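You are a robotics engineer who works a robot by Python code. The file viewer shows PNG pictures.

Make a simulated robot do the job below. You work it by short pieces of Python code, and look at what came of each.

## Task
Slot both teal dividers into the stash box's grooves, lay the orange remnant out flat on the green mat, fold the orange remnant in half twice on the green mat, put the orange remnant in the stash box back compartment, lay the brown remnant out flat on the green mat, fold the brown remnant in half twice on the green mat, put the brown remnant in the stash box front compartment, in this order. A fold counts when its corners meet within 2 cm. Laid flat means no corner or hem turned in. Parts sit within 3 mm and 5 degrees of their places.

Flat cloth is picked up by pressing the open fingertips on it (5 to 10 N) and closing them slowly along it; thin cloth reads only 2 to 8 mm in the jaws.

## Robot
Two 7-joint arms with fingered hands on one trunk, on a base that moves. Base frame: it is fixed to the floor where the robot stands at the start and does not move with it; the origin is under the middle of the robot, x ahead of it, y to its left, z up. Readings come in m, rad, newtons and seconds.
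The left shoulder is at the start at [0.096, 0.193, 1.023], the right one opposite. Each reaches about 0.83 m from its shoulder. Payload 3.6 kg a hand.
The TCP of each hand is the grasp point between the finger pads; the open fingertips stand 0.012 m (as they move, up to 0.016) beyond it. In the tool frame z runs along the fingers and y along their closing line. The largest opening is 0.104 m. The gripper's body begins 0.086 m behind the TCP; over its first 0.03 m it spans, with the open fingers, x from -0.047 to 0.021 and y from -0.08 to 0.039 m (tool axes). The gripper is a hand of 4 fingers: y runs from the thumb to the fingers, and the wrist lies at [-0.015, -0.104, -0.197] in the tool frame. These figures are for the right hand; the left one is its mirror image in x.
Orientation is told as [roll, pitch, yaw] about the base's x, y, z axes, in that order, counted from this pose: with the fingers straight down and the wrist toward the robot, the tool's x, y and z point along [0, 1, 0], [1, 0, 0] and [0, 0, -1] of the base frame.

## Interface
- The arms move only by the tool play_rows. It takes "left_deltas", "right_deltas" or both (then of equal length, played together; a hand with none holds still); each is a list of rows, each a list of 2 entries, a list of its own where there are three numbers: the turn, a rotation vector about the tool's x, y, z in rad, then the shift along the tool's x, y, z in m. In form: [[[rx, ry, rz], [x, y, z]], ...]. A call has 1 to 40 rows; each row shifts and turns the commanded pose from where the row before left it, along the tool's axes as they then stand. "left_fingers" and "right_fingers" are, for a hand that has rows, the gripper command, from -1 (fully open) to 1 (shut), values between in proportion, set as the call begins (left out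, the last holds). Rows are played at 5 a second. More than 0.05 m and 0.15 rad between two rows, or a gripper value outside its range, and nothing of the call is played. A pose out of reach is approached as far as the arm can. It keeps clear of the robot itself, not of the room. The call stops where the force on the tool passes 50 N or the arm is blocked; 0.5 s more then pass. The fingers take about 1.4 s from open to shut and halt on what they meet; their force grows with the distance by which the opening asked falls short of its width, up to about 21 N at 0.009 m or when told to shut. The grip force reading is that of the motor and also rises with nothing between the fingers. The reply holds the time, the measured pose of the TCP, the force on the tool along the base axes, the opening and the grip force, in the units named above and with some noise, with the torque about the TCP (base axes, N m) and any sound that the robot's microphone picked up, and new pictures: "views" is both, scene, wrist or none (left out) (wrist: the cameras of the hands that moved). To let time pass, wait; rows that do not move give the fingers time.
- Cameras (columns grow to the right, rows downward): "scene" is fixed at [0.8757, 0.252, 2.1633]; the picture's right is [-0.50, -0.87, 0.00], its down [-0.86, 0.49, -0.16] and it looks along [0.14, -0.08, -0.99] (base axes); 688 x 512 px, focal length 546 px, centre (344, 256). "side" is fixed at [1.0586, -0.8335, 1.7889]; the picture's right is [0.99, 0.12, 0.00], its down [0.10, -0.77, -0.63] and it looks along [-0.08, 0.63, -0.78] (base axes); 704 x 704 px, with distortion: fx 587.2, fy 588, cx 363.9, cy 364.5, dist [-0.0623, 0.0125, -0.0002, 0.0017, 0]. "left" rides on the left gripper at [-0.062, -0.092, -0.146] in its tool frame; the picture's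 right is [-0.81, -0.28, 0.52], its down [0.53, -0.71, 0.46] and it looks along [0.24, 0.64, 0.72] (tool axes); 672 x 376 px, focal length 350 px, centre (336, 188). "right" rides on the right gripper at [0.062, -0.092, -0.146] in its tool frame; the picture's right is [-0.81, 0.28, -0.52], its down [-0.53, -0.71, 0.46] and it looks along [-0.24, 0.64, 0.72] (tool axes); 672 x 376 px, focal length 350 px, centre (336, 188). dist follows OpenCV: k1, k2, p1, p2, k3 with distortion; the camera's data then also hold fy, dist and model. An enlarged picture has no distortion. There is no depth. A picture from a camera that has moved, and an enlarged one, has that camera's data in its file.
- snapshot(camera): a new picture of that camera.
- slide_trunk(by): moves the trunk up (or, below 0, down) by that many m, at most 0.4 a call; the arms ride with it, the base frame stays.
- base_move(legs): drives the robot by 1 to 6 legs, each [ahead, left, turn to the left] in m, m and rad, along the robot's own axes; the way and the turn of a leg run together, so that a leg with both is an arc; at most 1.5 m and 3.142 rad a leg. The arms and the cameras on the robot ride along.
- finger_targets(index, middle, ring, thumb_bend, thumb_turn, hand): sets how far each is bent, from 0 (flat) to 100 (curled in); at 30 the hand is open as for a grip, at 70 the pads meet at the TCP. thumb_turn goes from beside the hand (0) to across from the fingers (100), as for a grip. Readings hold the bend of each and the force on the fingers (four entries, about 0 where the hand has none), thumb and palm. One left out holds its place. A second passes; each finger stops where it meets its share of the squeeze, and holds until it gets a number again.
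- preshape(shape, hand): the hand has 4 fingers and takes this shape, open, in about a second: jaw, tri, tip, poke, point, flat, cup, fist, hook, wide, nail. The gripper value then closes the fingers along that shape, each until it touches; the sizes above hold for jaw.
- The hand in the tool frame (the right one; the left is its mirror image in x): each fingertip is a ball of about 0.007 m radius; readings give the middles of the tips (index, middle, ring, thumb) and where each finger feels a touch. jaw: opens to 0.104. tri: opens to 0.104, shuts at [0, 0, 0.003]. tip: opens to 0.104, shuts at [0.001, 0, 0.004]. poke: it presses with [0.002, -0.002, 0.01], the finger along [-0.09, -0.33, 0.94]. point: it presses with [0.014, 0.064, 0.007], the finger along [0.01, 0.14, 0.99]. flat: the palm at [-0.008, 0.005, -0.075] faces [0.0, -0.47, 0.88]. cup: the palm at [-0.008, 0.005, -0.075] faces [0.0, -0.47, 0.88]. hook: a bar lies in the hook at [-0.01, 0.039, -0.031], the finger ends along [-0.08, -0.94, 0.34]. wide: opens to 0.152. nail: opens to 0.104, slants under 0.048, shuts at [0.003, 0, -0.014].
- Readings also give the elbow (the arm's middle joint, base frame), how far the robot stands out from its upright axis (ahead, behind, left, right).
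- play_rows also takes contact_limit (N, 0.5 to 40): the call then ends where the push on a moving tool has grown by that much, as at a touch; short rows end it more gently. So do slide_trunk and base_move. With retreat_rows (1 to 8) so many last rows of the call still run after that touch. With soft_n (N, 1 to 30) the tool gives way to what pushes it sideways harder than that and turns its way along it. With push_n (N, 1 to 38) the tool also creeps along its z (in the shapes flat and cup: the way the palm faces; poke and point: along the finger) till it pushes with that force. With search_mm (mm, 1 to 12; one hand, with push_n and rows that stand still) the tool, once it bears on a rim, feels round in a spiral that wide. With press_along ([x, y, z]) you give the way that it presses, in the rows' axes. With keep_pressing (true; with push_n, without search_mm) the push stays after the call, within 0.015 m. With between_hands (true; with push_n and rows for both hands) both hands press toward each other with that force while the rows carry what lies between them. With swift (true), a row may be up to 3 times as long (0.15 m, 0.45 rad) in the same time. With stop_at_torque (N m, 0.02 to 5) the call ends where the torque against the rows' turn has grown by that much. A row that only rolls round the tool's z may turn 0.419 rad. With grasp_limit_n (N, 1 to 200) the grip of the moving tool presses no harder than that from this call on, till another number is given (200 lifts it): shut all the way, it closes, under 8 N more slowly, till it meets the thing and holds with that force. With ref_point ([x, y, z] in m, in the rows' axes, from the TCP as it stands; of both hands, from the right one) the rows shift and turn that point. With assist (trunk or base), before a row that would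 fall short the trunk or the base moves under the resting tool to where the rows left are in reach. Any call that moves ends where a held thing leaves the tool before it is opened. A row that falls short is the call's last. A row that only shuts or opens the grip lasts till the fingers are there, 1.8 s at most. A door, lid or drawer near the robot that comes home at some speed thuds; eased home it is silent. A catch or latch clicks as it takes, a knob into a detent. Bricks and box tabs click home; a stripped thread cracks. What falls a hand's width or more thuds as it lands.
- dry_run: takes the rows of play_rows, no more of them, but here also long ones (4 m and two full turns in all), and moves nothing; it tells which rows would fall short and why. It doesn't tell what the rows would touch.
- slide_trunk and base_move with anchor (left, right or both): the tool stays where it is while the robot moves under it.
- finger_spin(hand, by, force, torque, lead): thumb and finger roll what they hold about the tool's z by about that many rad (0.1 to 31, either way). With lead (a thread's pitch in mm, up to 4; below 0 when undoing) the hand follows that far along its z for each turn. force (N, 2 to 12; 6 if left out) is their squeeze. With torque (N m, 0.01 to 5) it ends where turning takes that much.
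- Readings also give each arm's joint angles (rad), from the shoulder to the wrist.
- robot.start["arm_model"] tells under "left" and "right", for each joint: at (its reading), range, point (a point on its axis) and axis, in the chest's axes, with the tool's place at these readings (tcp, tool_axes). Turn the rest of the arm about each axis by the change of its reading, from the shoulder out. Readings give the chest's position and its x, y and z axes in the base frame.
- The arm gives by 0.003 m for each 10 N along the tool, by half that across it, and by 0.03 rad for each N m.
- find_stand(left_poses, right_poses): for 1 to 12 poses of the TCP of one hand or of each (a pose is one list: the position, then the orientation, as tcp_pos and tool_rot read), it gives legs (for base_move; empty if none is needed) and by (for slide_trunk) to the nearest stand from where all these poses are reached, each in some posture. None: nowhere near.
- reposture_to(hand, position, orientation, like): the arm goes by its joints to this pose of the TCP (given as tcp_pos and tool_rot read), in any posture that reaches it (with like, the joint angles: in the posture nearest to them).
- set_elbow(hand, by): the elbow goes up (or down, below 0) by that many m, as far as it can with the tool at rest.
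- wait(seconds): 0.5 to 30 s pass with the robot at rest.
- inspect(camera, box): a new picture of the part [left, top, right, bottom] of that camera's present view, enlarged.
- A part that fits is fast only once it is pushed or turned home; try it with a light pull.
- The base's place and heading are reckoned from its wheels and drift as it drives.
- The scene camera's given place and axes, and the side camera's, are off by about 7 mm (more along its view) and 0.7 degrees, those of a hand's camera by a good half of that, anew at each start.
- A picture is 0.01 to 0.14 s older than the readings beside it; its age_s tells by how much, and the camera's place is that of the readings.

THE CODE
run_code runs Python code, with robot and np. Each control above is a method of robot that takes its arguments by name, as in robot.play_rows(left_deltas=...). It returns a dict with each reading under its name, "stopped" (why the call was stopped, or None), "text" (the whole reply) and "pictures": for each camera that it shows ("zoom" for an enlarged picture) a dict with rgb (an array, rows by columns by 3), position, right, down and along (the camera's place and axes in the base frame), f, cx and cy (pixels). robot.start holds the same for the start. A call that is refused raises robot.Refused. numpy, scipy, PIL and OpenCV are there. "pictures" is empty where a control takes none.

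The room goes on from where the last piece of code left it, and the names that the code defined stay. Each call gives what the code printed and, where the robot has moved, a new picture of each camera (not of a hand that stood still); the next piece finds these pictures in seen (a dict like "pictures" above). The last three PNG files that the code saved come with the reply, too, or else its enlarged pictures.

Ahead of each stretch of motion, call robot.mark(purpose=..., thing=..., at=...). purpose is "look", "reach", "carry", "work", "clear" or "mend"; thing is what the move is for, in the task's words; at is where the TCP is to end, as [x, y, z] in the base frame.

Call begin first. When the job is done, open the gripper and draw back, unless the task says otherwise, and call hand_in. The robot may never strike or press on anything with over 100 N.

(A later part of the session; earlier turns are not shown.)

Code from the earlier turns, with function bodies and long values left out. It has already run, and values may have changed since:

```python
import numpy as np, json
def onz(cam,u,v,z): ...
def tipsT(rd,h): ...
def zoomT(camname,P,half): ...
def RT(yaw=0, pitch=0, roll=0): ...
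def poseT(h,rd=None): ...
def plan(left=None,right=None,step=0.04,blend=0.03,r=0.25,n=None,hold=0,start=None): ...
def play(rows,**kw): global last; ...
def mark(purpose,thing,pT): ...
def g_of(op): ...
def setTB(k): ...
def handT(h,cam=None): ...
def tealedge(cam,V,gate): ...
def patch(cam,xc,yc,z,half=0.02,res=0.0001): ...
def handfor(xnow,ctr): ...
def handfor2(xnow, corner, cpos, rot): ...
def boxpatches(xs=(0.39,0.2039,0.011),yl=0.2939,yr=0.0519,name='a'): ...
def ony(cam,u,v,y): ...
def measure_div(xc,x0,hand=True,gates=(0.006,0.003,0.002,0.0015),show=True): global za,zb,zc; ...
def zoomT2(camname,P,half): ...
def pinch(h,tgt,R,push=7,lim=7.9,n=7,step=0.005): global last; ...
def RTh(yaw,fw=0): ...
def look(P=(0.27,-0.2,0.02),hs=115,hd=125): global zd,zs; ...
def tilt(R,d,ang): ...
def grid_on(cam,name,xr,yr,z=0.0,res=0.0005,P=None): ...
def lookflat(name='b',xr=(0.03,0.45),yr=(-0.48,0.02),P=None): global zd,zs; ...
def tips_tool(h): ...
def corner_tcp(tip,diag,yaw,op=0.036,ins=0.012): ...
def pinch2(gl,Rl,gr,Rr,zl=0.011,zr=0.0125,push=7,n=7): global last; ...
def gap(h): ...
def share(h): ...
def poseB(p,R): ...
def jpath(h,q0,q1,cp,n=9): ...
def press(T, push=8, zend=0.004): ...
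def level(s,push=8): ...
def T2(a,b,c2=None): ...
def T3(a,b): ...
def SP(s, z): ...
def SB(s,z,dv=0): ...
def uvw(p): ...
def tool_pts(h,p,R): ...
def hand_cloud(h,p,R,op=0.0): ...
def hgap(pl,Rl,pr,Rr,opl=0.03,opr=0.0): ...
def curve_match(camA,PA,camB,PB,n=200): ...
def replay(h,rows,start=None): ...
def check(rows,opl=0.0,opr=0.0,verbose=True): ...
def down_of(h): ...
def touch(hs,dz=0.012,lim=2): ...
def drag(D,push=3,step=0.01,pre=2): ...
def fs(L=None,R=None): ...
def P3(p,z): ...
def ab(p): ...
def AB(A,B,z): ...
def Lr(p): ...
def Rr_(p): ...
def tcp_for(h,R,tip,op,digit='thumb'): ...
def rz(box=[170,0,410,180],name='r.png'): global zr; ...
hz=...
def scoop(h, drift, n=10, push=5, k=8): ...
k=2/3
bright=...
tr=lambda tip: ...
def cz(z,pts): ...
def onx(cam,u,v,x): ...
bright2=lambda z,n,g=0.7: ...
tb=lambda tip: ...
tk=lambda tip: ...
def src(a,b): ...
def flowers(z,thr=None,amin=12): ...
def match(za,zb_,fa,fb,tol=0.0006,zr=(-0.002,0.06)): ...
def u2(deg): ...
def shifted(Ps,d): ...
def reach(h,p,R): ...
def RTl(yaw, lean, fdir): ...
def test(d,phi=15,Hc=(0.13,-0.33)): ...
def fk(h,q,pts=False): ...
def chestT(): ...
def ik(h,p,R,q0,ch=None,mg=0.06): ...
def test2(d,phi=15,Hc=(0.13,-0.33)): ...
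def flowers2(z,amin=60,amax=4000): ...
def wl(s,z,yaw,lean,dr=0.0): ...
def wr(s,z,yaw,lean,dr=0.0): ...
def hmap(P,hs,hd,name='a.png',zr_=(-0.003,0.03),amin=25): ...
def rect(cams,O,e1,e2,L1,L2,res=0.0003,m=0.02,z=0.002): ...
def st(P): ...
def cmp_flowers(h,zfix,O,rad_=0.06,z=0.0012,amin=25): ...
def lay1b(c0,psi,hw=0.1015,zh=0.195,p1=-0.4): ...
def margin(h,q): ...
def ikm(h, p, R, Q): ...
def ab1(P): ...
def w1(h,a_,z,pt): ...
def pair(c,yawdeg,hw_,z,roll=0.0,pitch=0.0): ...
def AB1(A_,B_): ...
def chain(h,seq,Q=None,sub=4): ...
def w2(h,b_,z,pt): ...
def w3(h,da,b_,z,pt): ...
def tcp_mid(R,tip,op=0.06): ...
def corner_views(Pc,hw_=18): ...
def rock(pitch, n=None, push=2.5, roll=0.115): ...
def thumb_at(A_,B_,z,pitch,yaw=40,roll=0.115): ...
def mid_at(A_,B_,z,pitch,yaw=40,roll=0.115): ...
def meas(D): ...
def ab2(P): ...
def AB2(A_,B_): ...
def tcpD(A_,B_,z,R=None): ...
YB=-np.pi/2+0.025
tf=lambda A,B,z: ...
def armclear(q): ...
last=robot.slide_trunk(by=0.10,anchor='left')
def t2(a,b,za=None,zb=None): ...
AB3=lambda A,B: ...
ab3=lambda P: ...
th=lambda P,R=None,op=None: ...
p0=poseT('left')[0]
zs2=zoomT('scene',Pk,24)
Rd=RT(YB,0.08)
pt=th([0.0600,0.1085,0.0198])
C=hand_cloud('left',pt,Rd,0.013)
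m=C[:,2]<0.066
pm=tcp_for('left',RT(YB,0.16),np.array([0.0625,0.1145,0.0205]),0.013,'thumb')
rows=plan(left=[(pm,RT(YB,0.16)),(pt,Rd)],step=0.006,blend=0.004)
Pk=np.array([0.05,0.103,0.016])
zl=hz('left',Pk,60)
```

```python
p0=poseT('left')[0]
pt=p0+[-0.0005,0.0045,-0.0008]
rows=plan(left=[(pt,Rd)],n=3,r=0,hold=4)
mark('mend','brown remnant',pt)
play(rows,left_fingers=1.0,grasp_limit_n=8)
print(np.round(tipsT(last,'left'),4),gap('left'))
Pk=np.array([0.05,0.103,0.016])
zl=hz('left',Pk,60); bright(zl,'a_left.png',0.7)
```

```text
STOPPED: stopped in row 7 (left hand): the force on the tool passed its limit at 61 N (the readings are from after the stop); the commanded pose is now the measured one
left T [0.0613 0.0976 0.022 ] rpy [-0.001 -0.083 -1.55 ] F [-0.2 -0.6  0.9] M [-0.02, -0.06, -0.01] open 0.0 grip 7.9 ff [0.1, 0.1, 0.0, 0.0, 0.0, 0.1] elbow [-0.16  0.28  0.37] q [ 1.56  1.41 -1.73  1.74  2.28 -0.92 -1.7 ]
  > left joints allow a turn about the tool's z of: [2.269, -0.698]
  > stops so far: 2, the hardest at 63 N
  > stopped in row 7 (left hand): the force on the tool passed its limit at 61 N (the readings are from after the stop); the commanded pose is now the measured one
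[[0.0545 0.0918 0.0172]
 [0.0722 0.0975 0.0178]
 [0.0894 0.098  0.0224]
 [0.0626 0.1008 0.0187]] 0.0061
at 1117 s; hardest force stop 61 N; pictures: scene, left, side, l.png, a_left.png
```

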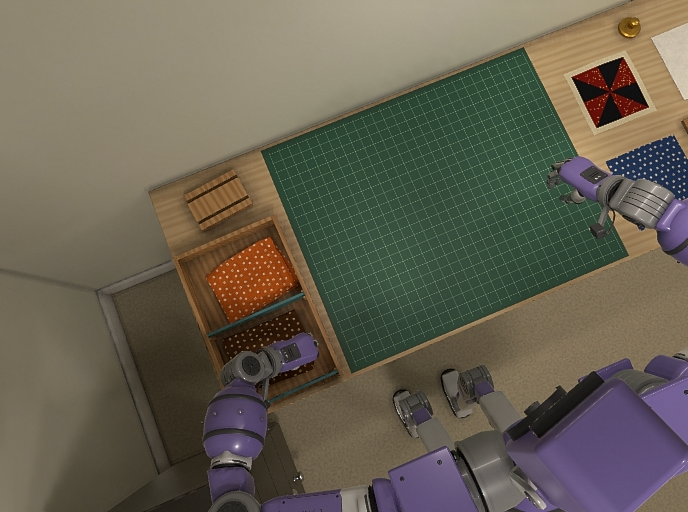

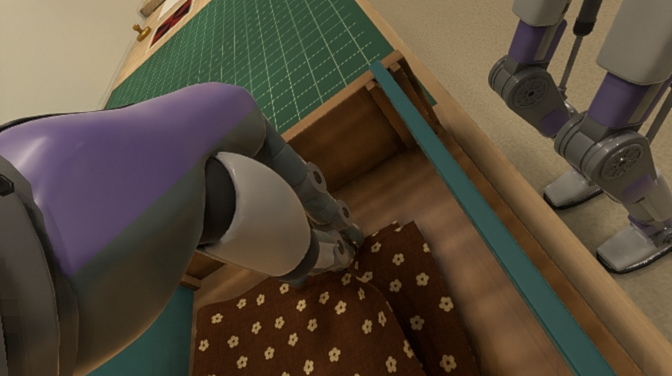

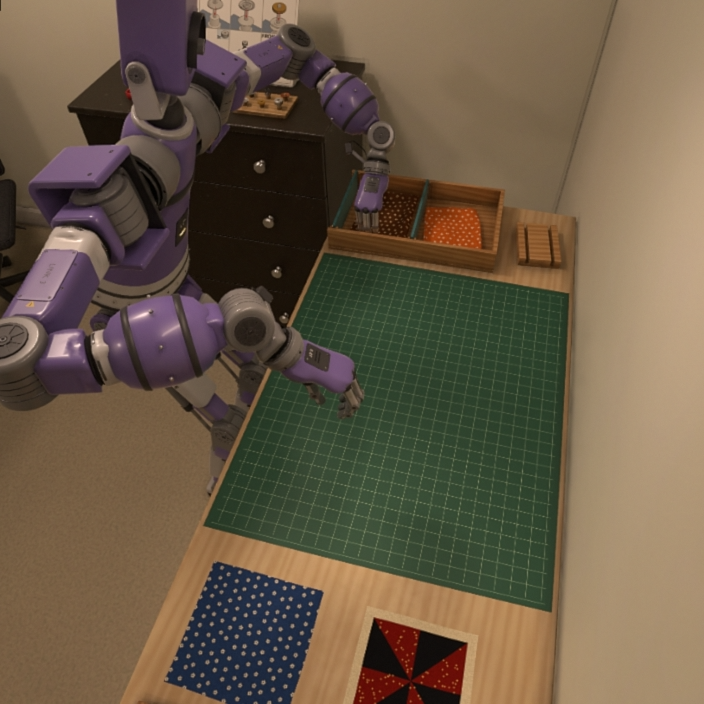

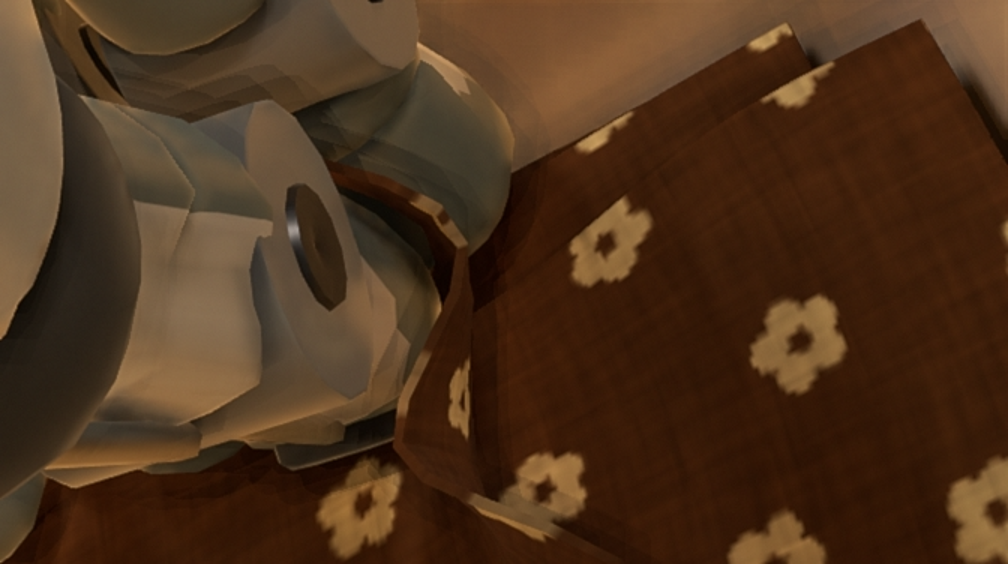

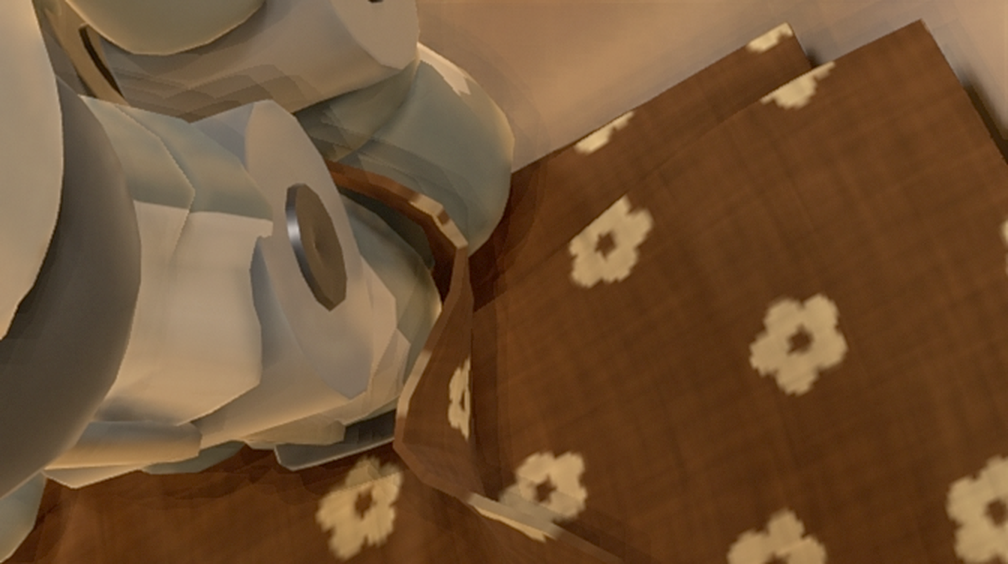

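```python
p0,R0=poseT('left')
Rd=RT(YB,0.10)
pm=p0+[-0.001,0.001,0.0045]; pt=p0+[-0.016,0.003,0.0045]
rows=plan(left=[(pm,R0),(pt,Rd)],step=0.005,blend=0.003)
if check(rows,0.0,0.02):
    mark('mend','brown remnant',pt)
    play(rows,contact_limit=6)
print(np.round(tipsT(last,'left'),4),gap('left'))
Pk=np.array([0.04,0.11,0.016])
zl=hz('left',Pk,110); bright(zl,'a_left.png',0.7)
zs2=zoomT('scene',np.array([0.06,0.16,0.014]),45); bright2(zs2,'a_scene.png',0.8)
```

```text
rows 6 min gap 0.581 at 0 dist [0.668 0.673] | every row is in reach
left T [0.0464 0.1002 0.0271] rpy [ 0.003 -0.102 -1.549] F [ 0.2 -0.1  0. ] M [-0.01, 0.02, 0.02] open 0.0 grip 8.4 ff [0.1, 0.0, 0.1, 0.1, 0.0, 0.0] elbow [-0.18  0.29  0.37] q [ 1.54  1.47 -1.72  1.78  2.3  -0.92 -1.74]
  > left joints allow a turn about the tool's z of: [2.443, -0.698]
  > stops so far: 2, the hardest at 63 N
[[0.04   0.0955 0.023 ]
 [0.0574 0.1001 0.023 ]
 [0.0746 0.1007 0.0277]
 [0.0478 0.1034 0.0237]] 0.0055
at 1121 s; pictures: scene, left, side, l.png, a_left.png, a_scene.png
```

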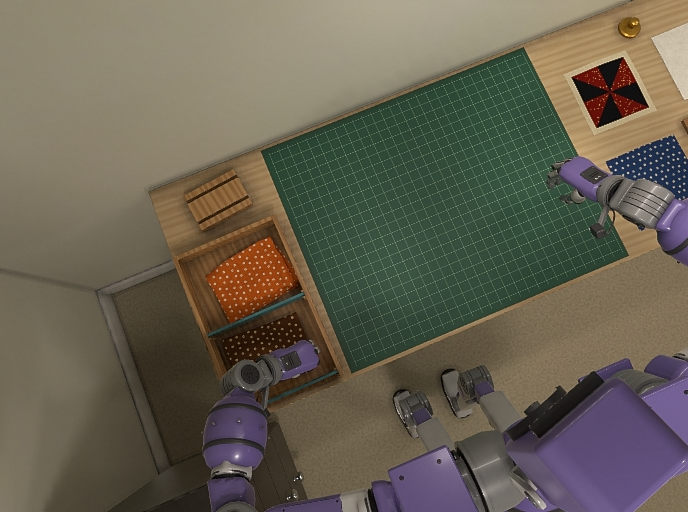

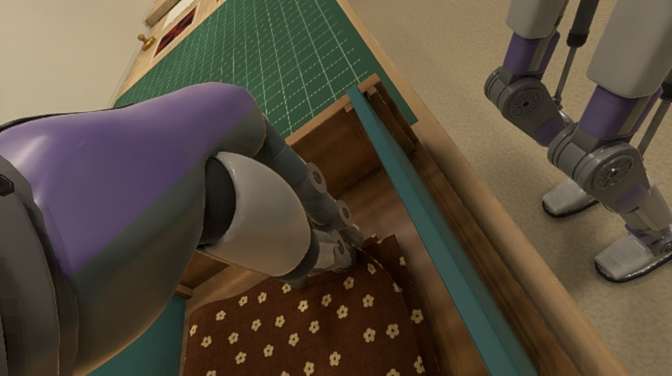

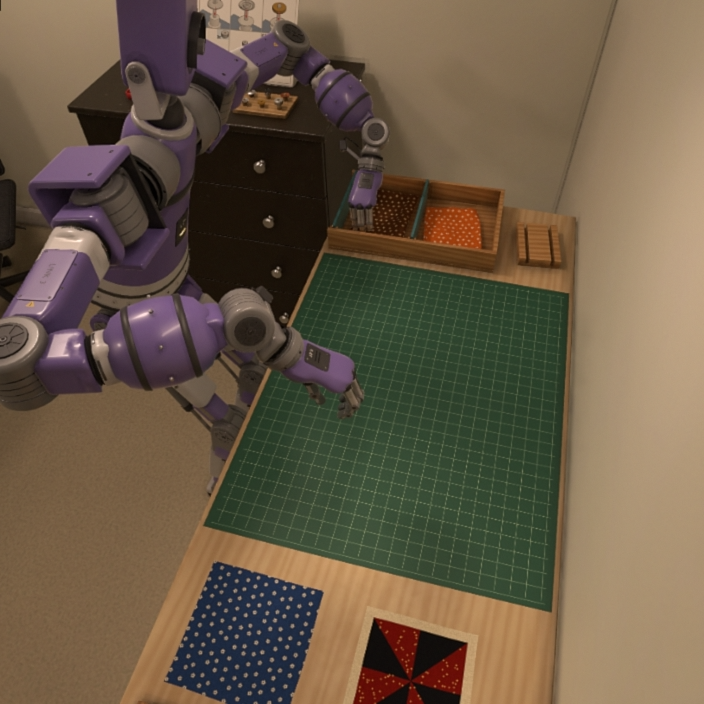

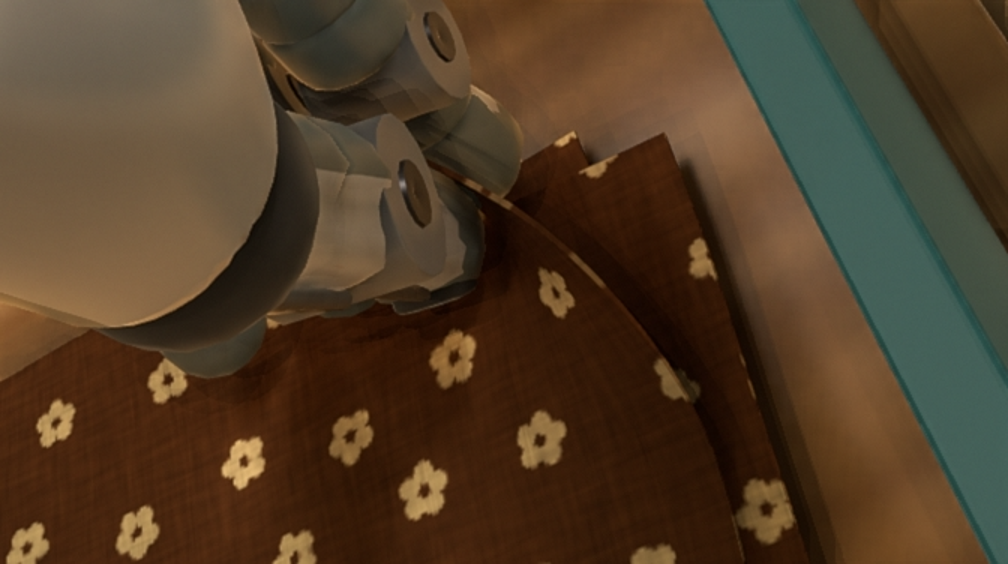

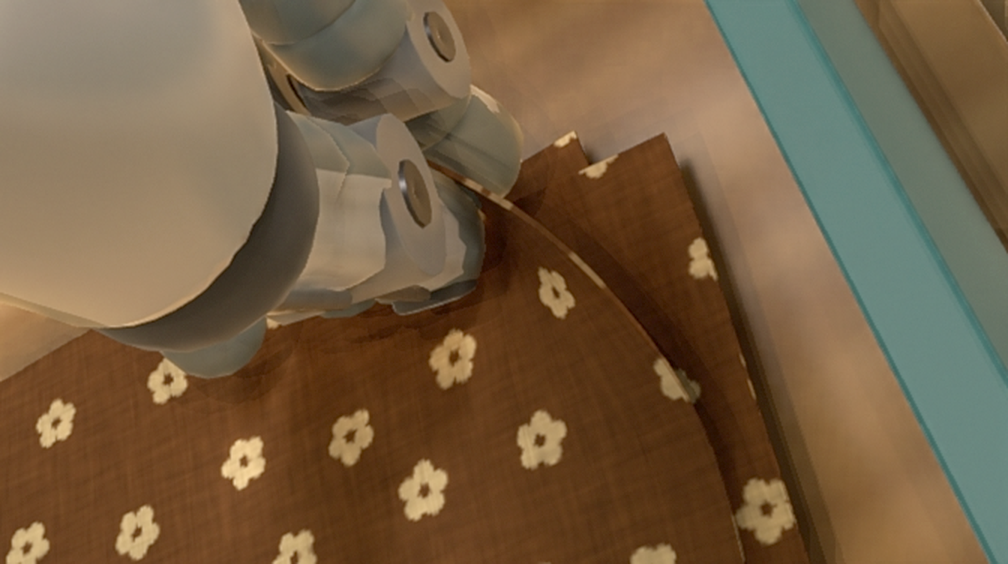

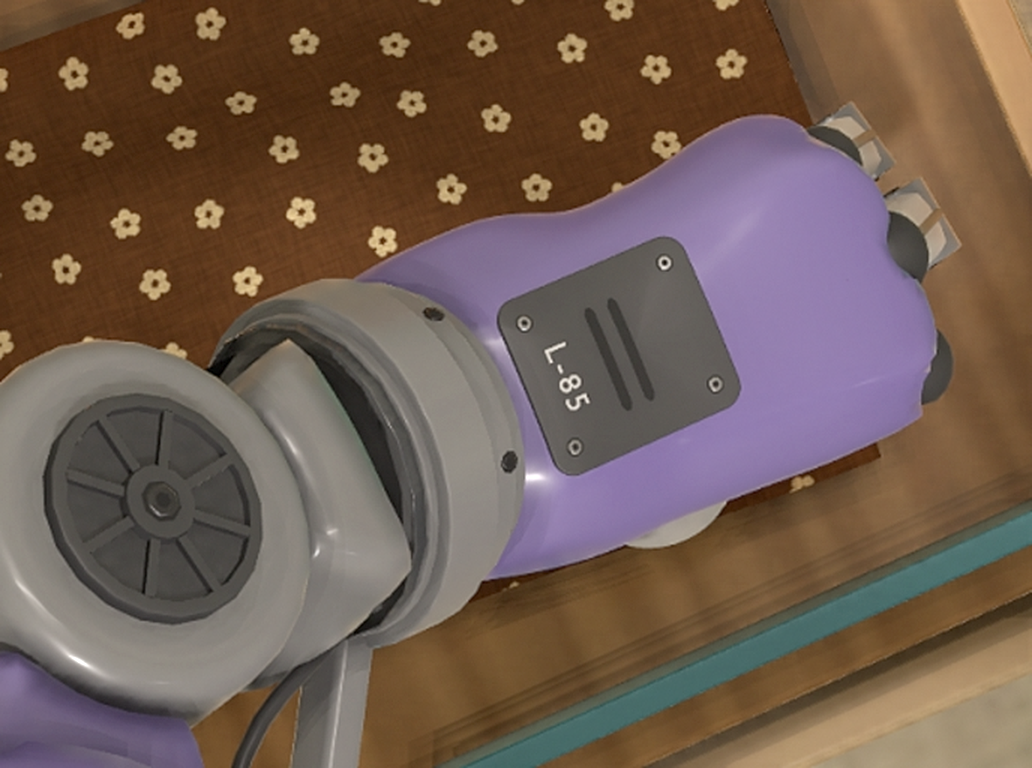

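```python
for nm,(u,v,z) in dict(W=(666,133,0.010),Rc=(575,131,0.008),Whem=(790,500,0.010),Dh1=(720,475,0.013),Dh2=(742,555,0.013),Dh0=(672,368,0.014),Dh00=(600,280,0.017),pin=(470,183,0.024)).items():
    print(nm,np.round(onz(zl,u*k,v*k,z),4))
zl2=hz('left',np.array([0.04,0.15,0.012]),250); bright(zl2,'a_left.png',0.7)
```

```text
W [0.0181 0.0986 0.01  ]
Rc [0.029  0.0903 0.008 ]
Whem [0.0208 0.143  0.01  ]
Dh1 [0.0256 0.1391 0.013 ]
Dh2 [0.0263 0.147  0.013 ]
Dh0 [0.0261 0.1273 0.014 ]
Dh00 [0.0293 0.1161 0.017 ]
pin [0.0377 0.1016 0.024 ]
at 1121 s; pictures: l.png, a_left.png
```

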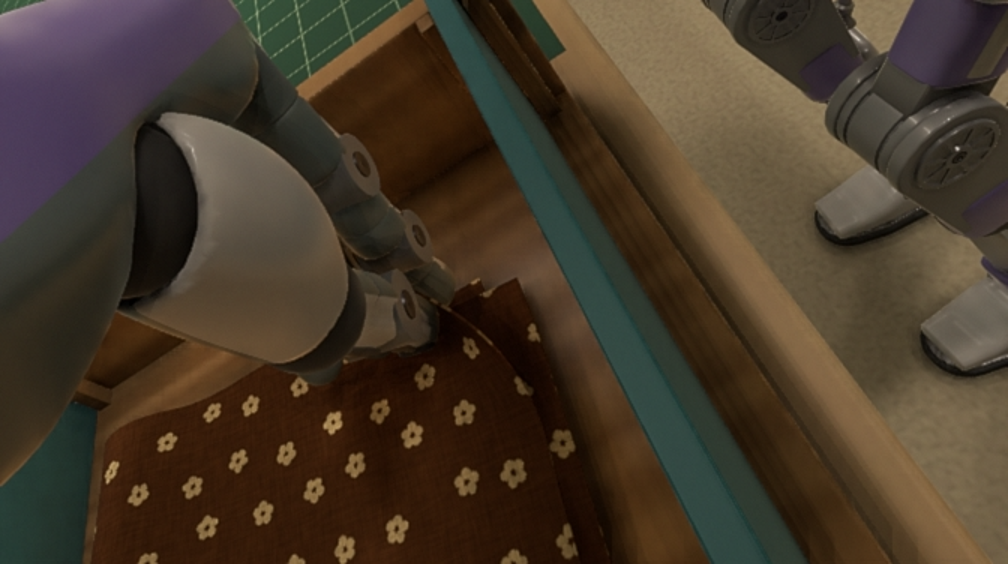

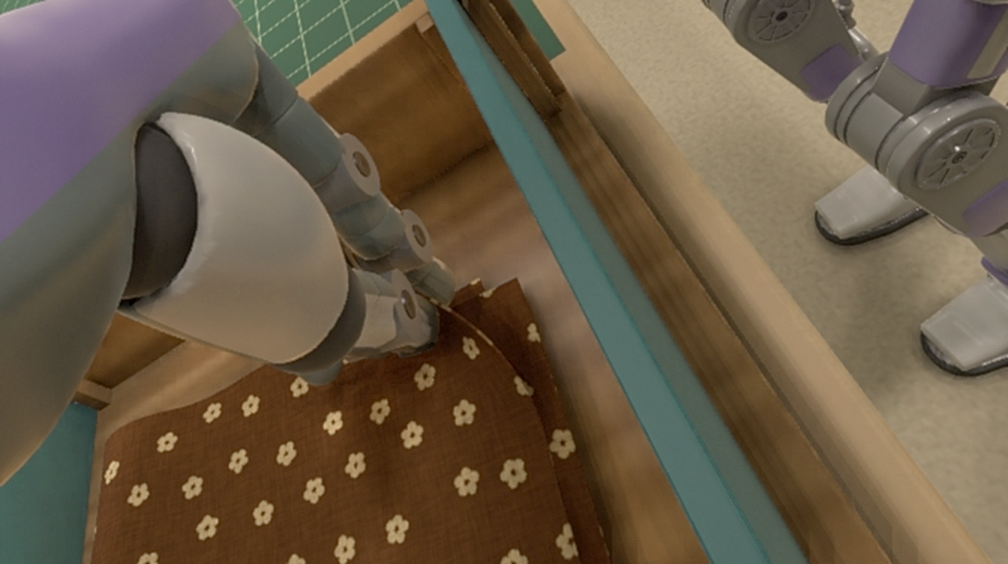

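```python
p0,R0=poseT('left')
Rd=RT(YB,0.15)
pt=p0+[-0.003,-0.0075,-0.001]
rows=plan(left=[(pt,Rd)],step=0.004,blend=0.003)
C=hand_cloud('left',pt,Rd,0.0); m=C[:,2]<0.066; print(pt,C[m,1].min(),C[m,0].min())
if check(rows,0.0,0.02):
    mark('mend','brown remnant',pt)
    play(rows,contact_limit=4)
print(np.round(tipsT(last,'left'),4),gap('left'))
Pk=np.array([0.035,0.105,0.016])
zl=hz('left',Pk,100); bright(zl,'a_left.png',0.7)
```

```text
[0.0434 0.0927 0.0261] 0.05644723717919916 0.025648040415792103
rows 6 min gap 0.58 at 5 dist [0.666 0.671] | every row is in reach
left T [0.0421 0.0934 0.0273] rpy [-0.002 -0.149 -1.543] F [ 0.3 -0.5 -0.9] M [0.03, 0.0, -0.03] open 0.0 grip 7.6 ff [0.0, 0.1, 0.0, 0.1, 0.0, 0.0] elbow [-0.18  0.29  0.37] q [ 1.51  1.46 -1.72  1.77  2.36 -0.91 -1.78]
  > left joints allow a turn about the tool's z of: [2.269, -0.698]
  > stops so far: 2, the hardest at 63 N
[[0.0357 0.0885 0.0234]
 [0.053  0.0932 0.0232]
 [0.0702 0.094  0.0277]
 [0.0434 0.0964 0.0238]] 0.0055
at 1123 s; pictures: scene, left, side, l.png, a_left.png
```

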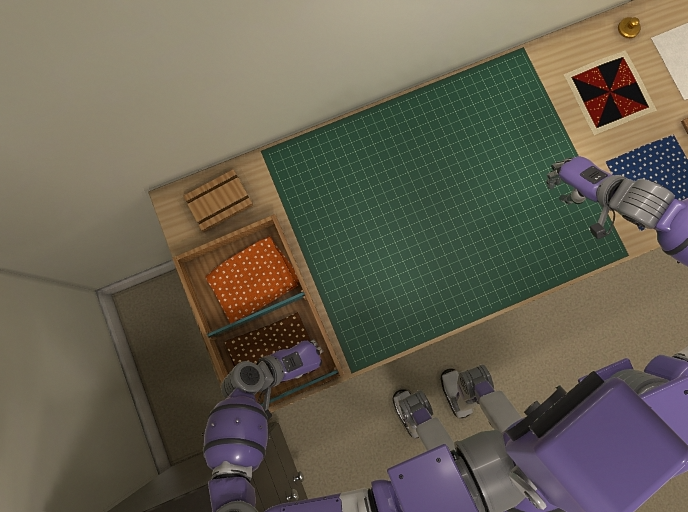

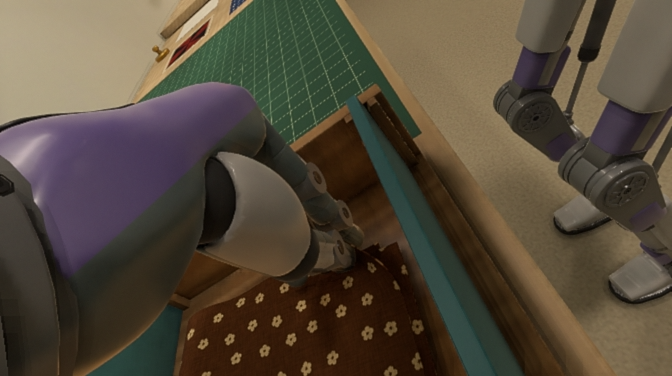

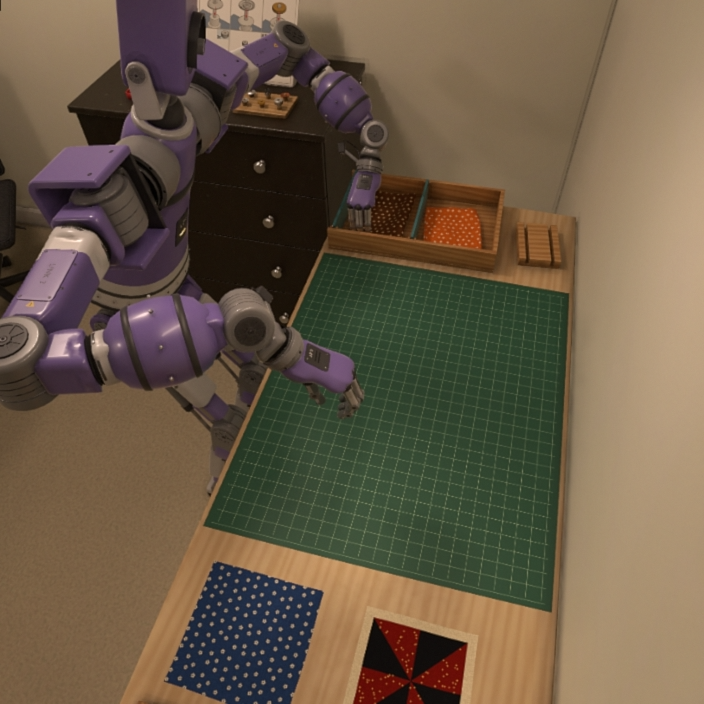

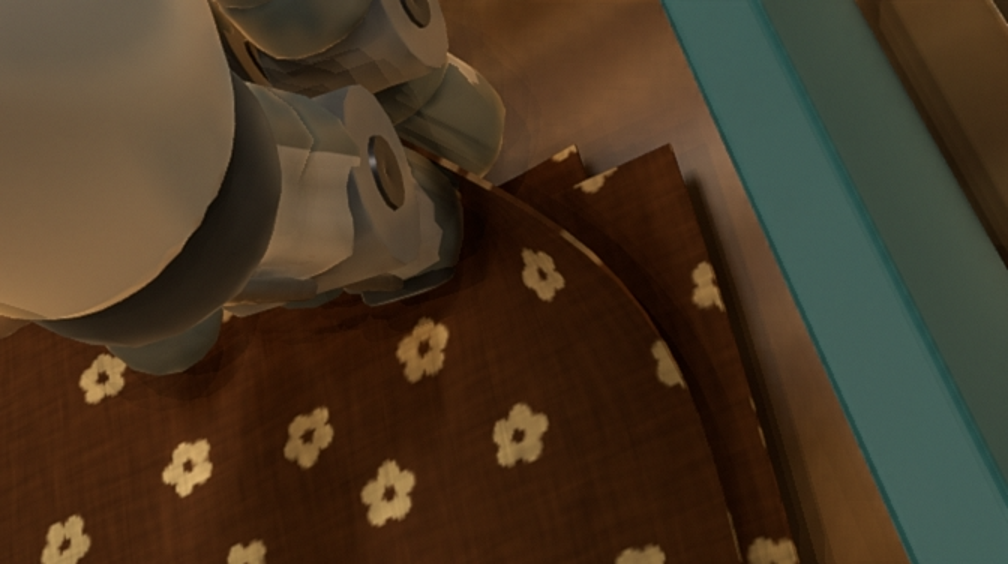

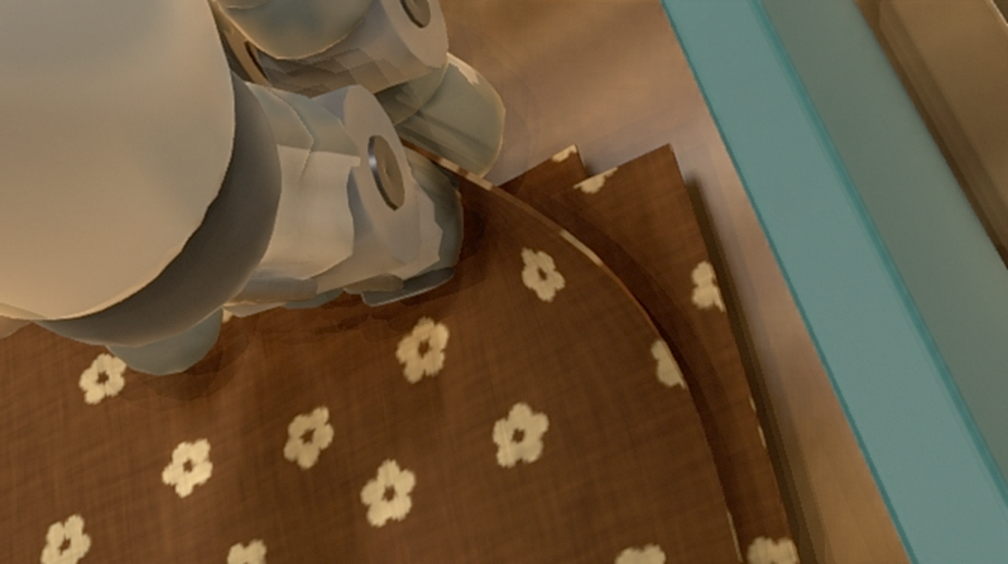

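```python
for nm,(u,v,z) in dict(W=(670,144,0.010),Rc=(576,144,0.008),Whem=(790,530,0.010),Dh1=(715,470,0.013),Dh2=(740,555,0.013),Dh0=(665,345,0.014),Dh00=(600,265,0.017),pin=(450,168,0.024)).items():
    print(nm,np.round(onz(zl,u*k,v*k,z),4))
zs2=zoomT('scene',np.array([0.08,0.17,0.014]),60); bright2(zs2,'a_scene.png',0.8)
```

```text
W [0.0158 0.0954 0.01  ]
Rc [0.0259 0.0879 0.008 ]
Whem [0.0182 0.1367 0.01  ]
Dh1 [0.0218 0.1305 0.013 ]
Dh2 [0.0222 0.1382 0.013 ]
Dh0 [0.022 0.118 0.014]
Dh00 [0.0246 0.1091 0.017 ]
pin [0.0341 0.0956 0.024 ]
at 1123 s; pictures: a_scene.png
```

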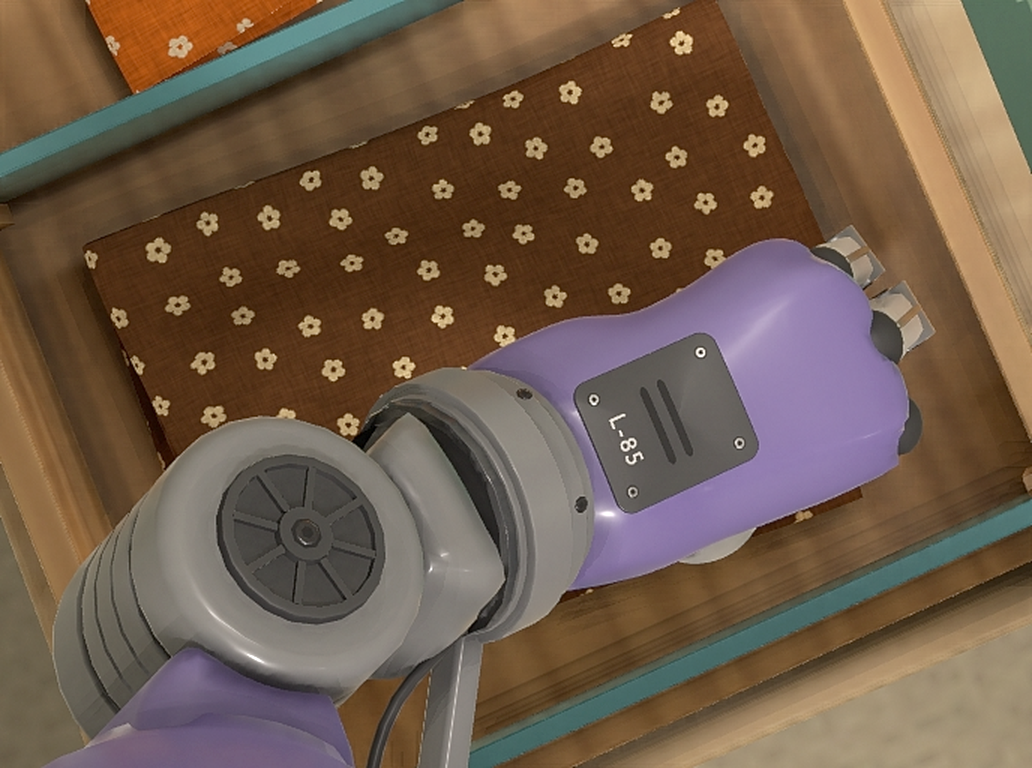

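```python
p0,R0=poseT('left')
Rd=RT(YB,0.30); OPD=0.016
pt=th([0.0445,0.110,0.0225])
C=hand_cloud('left',pt,Rd,OPD); m=C[:,2]<0.066; print(pt,C[m,1].min(),C[m,0].min())
pm=p0+[0.0,0.003,0.0]
rows=plan(left=[(pm,R0)],n=2,r=0,hold=1)
r2=plan(left=[(pt,Rd)],n=4,start={'left':(pm,R0)})
rows={'left_deltas':rows['left_deltas']+r2['left_deltas']}
if check(rows,OPD,0.02):
    mark('mend','brown remnant',pt)
    play(rows,left_fingers=g_of(OPD),contact_limit=4)
print(np.round(tipsT(last,'left'),4),gap('left'))
Pk=np.array([0.03,0.098,0.016])
zl=hz('left',Pk,80); bright(zl,'a_left.png',0.7)
```

```text
[0.0449 0.0956 0.0301] 0.06945886281883018 0.027277201525058272
rows 7 min gap 0.582 at 0 dist [0.667 0.669] | every row is in reach
left T [0.0442 0.0955 0.0301] rpy [-0.    -0.301 -1.541] F [-0.4  0.  -0.3] M [0.01, -0.01, -0.04] open 0.0168 grip 0.1 ff [0.0, 0.0, 0.0, 0.1, 0.0, 0.0] elbow [-0.17  0.28  0.36] q [ 1.45  1.44 -1.7   1.64  2.6  -1.01 -2.  ]
  > left joints allow a turn about the tool's z of: [1.92, -1.047]
  > stops so far: 2, the hardest at 63 N
[[0.0384 0.0796 0.0303]
 [0.0558 0.0804 0.0312]
 [0.0725 0.0804 0.0342]
 [0.0436 0.1096 0.0222]] 0.0308
at 1125 s; pictures: scene, left, side, l.png, a_left.png
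```

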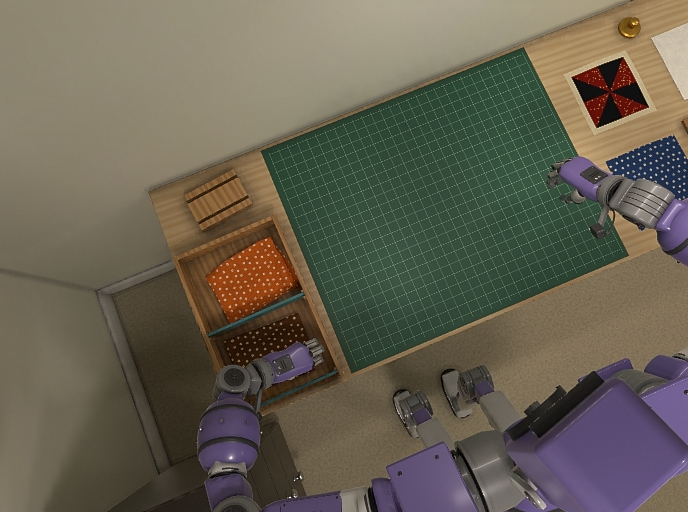

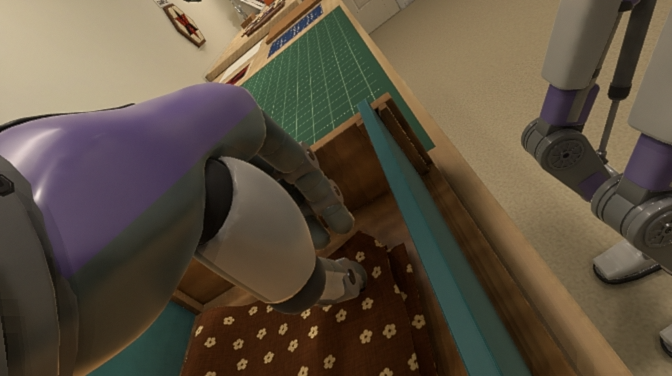

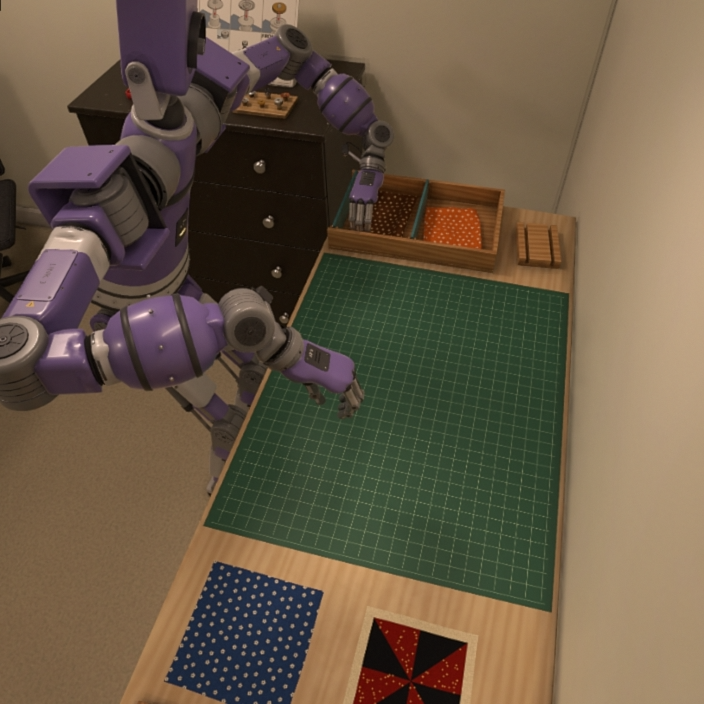

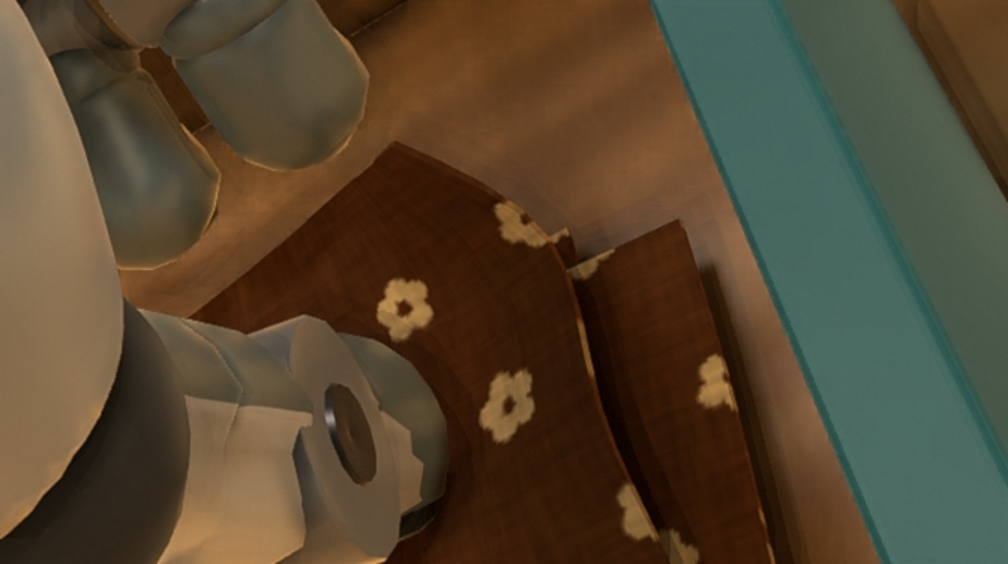

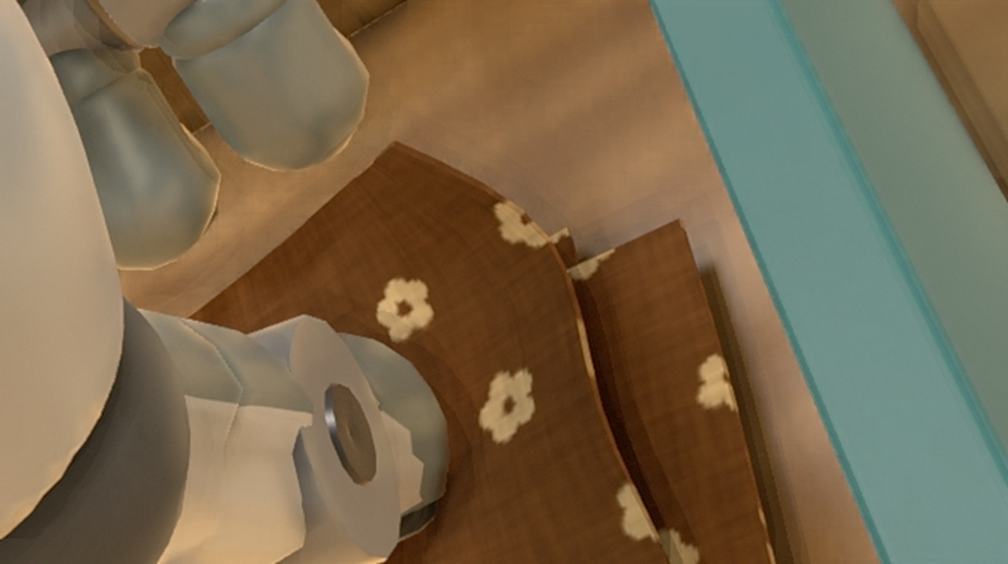

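```python
for z in (0.012,0.016,0.02,0.024,0.028): print(z,np.round(onz(zl,395*k,142*k,z),4))
for nm,(u,v,z) in dict(W=(680,220,0.010),Rc=(568,227,0.008),Whem=(770,540,0.010),Dh1=(660,540,0.013),Dh0=(600,410,0.014),Dside=(200,312,0.012),fl=(405,308,0.014)).items():
    print(nm,np.round(onz(zl,u*k,v*k,z),4))
```

```text
0.012 [0.0395 0.0699 0.012 ]
0.016 [0.0376 0.0748 0.016 ]
0.02 [0.0357 0.0797 0.02  ]
0.024 [0.0339 0.0846 0.024 ]
0.028 [0.032  0.0895 0.028 ]
W [0.0164 0.0947 0.01  ]
Rc [0.0266 0.0869 0.008 ]
Whem [0.0178 0.1266 0.01  ]
Dh1 [0.0247 0.1247 0.013 ]
Dh0 [0.0261 0.1124 0.014 ]
Dside [0.0628 0.0771 0.012 ]
fl [0.0407 0.0923 0.014 ]
at 1125 s; pictures: none, as the robot has not moved
```

```python
def clear(p,R,op):
    C=hand_cloud('left',p,R,op); m=C[:,2]<0.064; m2=C[:,2]<0.072
    return np.round([C[m,1].min(),C[m2,0].min(),C[m,1].max(),C[:,2].min()],4)
for pit in (0.35,0.45,0.5,0.55):
    R=RT(YB,pit)
    for P in ([0.038,0.096,0.020],[0.033,0.087,0.0195],[0.031,0.084,0.017]):
        p=tcp_for('left',R,np.array(P),0.016,'thumb'); print(pit,P,np.round(p,4),clear(p,R,0.016))
R=RT(YB,0.5); p=tcp_for('left',R,np.array([0.031,0.084,0.018]),0.016,'thumb')
check(plan(left=[(p,R)],step=0.01),0.016,0.02)
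print(robot.start['arm_model']['left'].keys() if isinstance(robot.start['arm_model']['left'],dict) else '')
try: print([j['range'] for j in robot.start['arm_model']['left']['joints']])
except Exception as e: print(e)
```

```text
0.35 [0.038, 0.096, 0.02] [0.0383 0.082  0.0283] [0.0568 0.0208 0.1477 0.0179]
0.35 [0.033, 0.087, 0.0195] [0.0333 0.073  0.0278] [0.0478 0.0158 0.1387 0.0174]
0.35 [0.031, 0.084, 0.017] [0.0313 0.07   0.0253] [0.0448 0.0138 0.1357 0.0149]
0.45 [0.038, 0.096, 0.02] [0.0383 0.0829 0.0297] [0.0598 0.0207 0.1749 0.0174]
0.45 [0.033, 0.087, 0.0195] [0.0333 0.0739 0.0292] [0.0508 0.0157 0.1659 0.0169]
0.45 [0.031, 0.084, 0.017] [0.0313 0.0709 0.0267] [0.0478 0.0137 0.1629 0.0144]
0.5 [0.038, 0.096, 0.02] [0.0383 0.0834 0.0303] [0.0614 0.0207 0.1769 0.0171]
0.5 [0.033, 0.087, 0.0195] [0.0333 0.0744 0.0298] [0.0524 0.0157 0.1679 0.0166]
0.5 [0.031, 0.084, 0.017] [0.0313 0.0714 0.0273] [0.0494 0.0137 0.1649 0.0141]
0.55 [0.038, 0.096, 0.02] [0.0383 0.0839 0.0309] [0.0631 0.0207 0.1788 0.0169]
0.55 [0.033, 0.087, 0.0195] [0.0333 0.0749 0.0304] [0.0541 0.0157 0.1698 0.0164]
0.55 [0.031, 0.084, 0.017] [0.0313 0.0719 0.0279] [0.0511 0.0137 0.1668 0.0139]
rows 9 min gap 0.575 at 8 dist [0.648 0.666] | every row is in reach
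dict_keys(['at', 'range', 'point', 'axis', 'slides', 'tcp', 'tool_axes'])
'joints'
at 1125 s; pictures: scene, side
```

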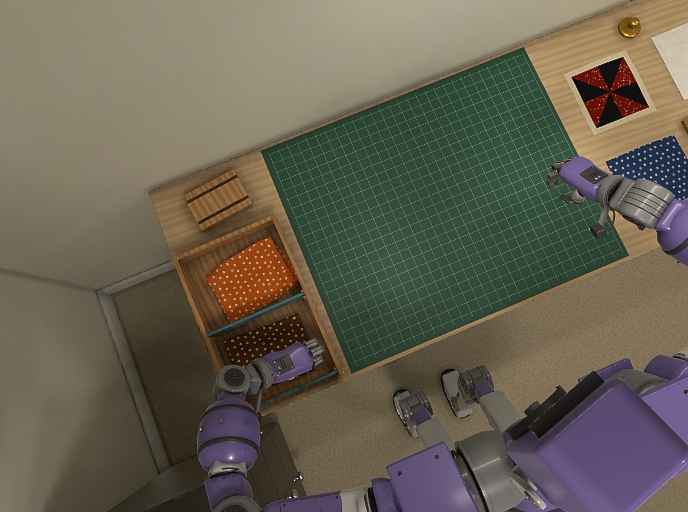

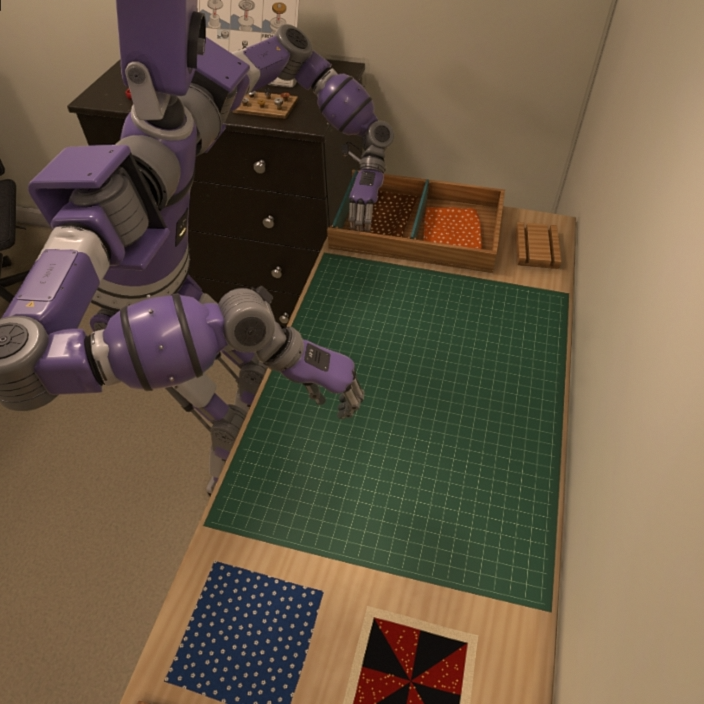

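```python
Rd=RT(YB,0.5); R1=RT(YB,0.42)
pm=tcp_for('left',R1,np.array([0.0405,0.101,0.0208]),OPD,'thumb')
pt=th([0.0330,0.0885,0.0198])
rows=plan(left=[(pm,R1),(pt,Rd)],step=0.008,blend=0.004)
if check(rows,OPD,0.02):
    mark('mend','brown remnant',pt)
    play(rows,contact_limit=3)
print(np.round(tipsT(last,'left'),4),gap('left'))
Pk=np.array([0.03,0.095,0.014])
zl=hz('left',Pk,80); bright(zl,'a_left.png',0.7)
```

```text
rows 11 min gap 0.578 at 10 dist [0.651 0.667] | every row is in reach
left T [0.0336 0.0768 0.0305] rpy [-0.008 -0.499 -1.546] F [0.9 1.9 1.4] M [-0.02, 0.01, 0.04] open 0.0166 grip 0.1 ff [0.0, 0.7, 0.1, 0.0, 0.0, 0.0] elbow [-0.17  0.28  0.35] q [ 1.35  1.4  -1.69  1.56  2.83 -1.12 -2.21]
  > left_touch: [-, [0.0108, 0.0385, -0.0059], -, -]
  > left joints allow a turn about the tool's z of: [1.745, -0.175]
  > stops so far: 2, the hardest at 63 N
[[0.0276 0.0614 0.0338]
 [0.0448 0.0633 0.034 ]
 [0.0618 0.0626 0.0374]
 [0.033  0.0891 0.02  ]] 0.0302
at 1127 s; pictures: scene, left, side, l.png, a_left.png
```

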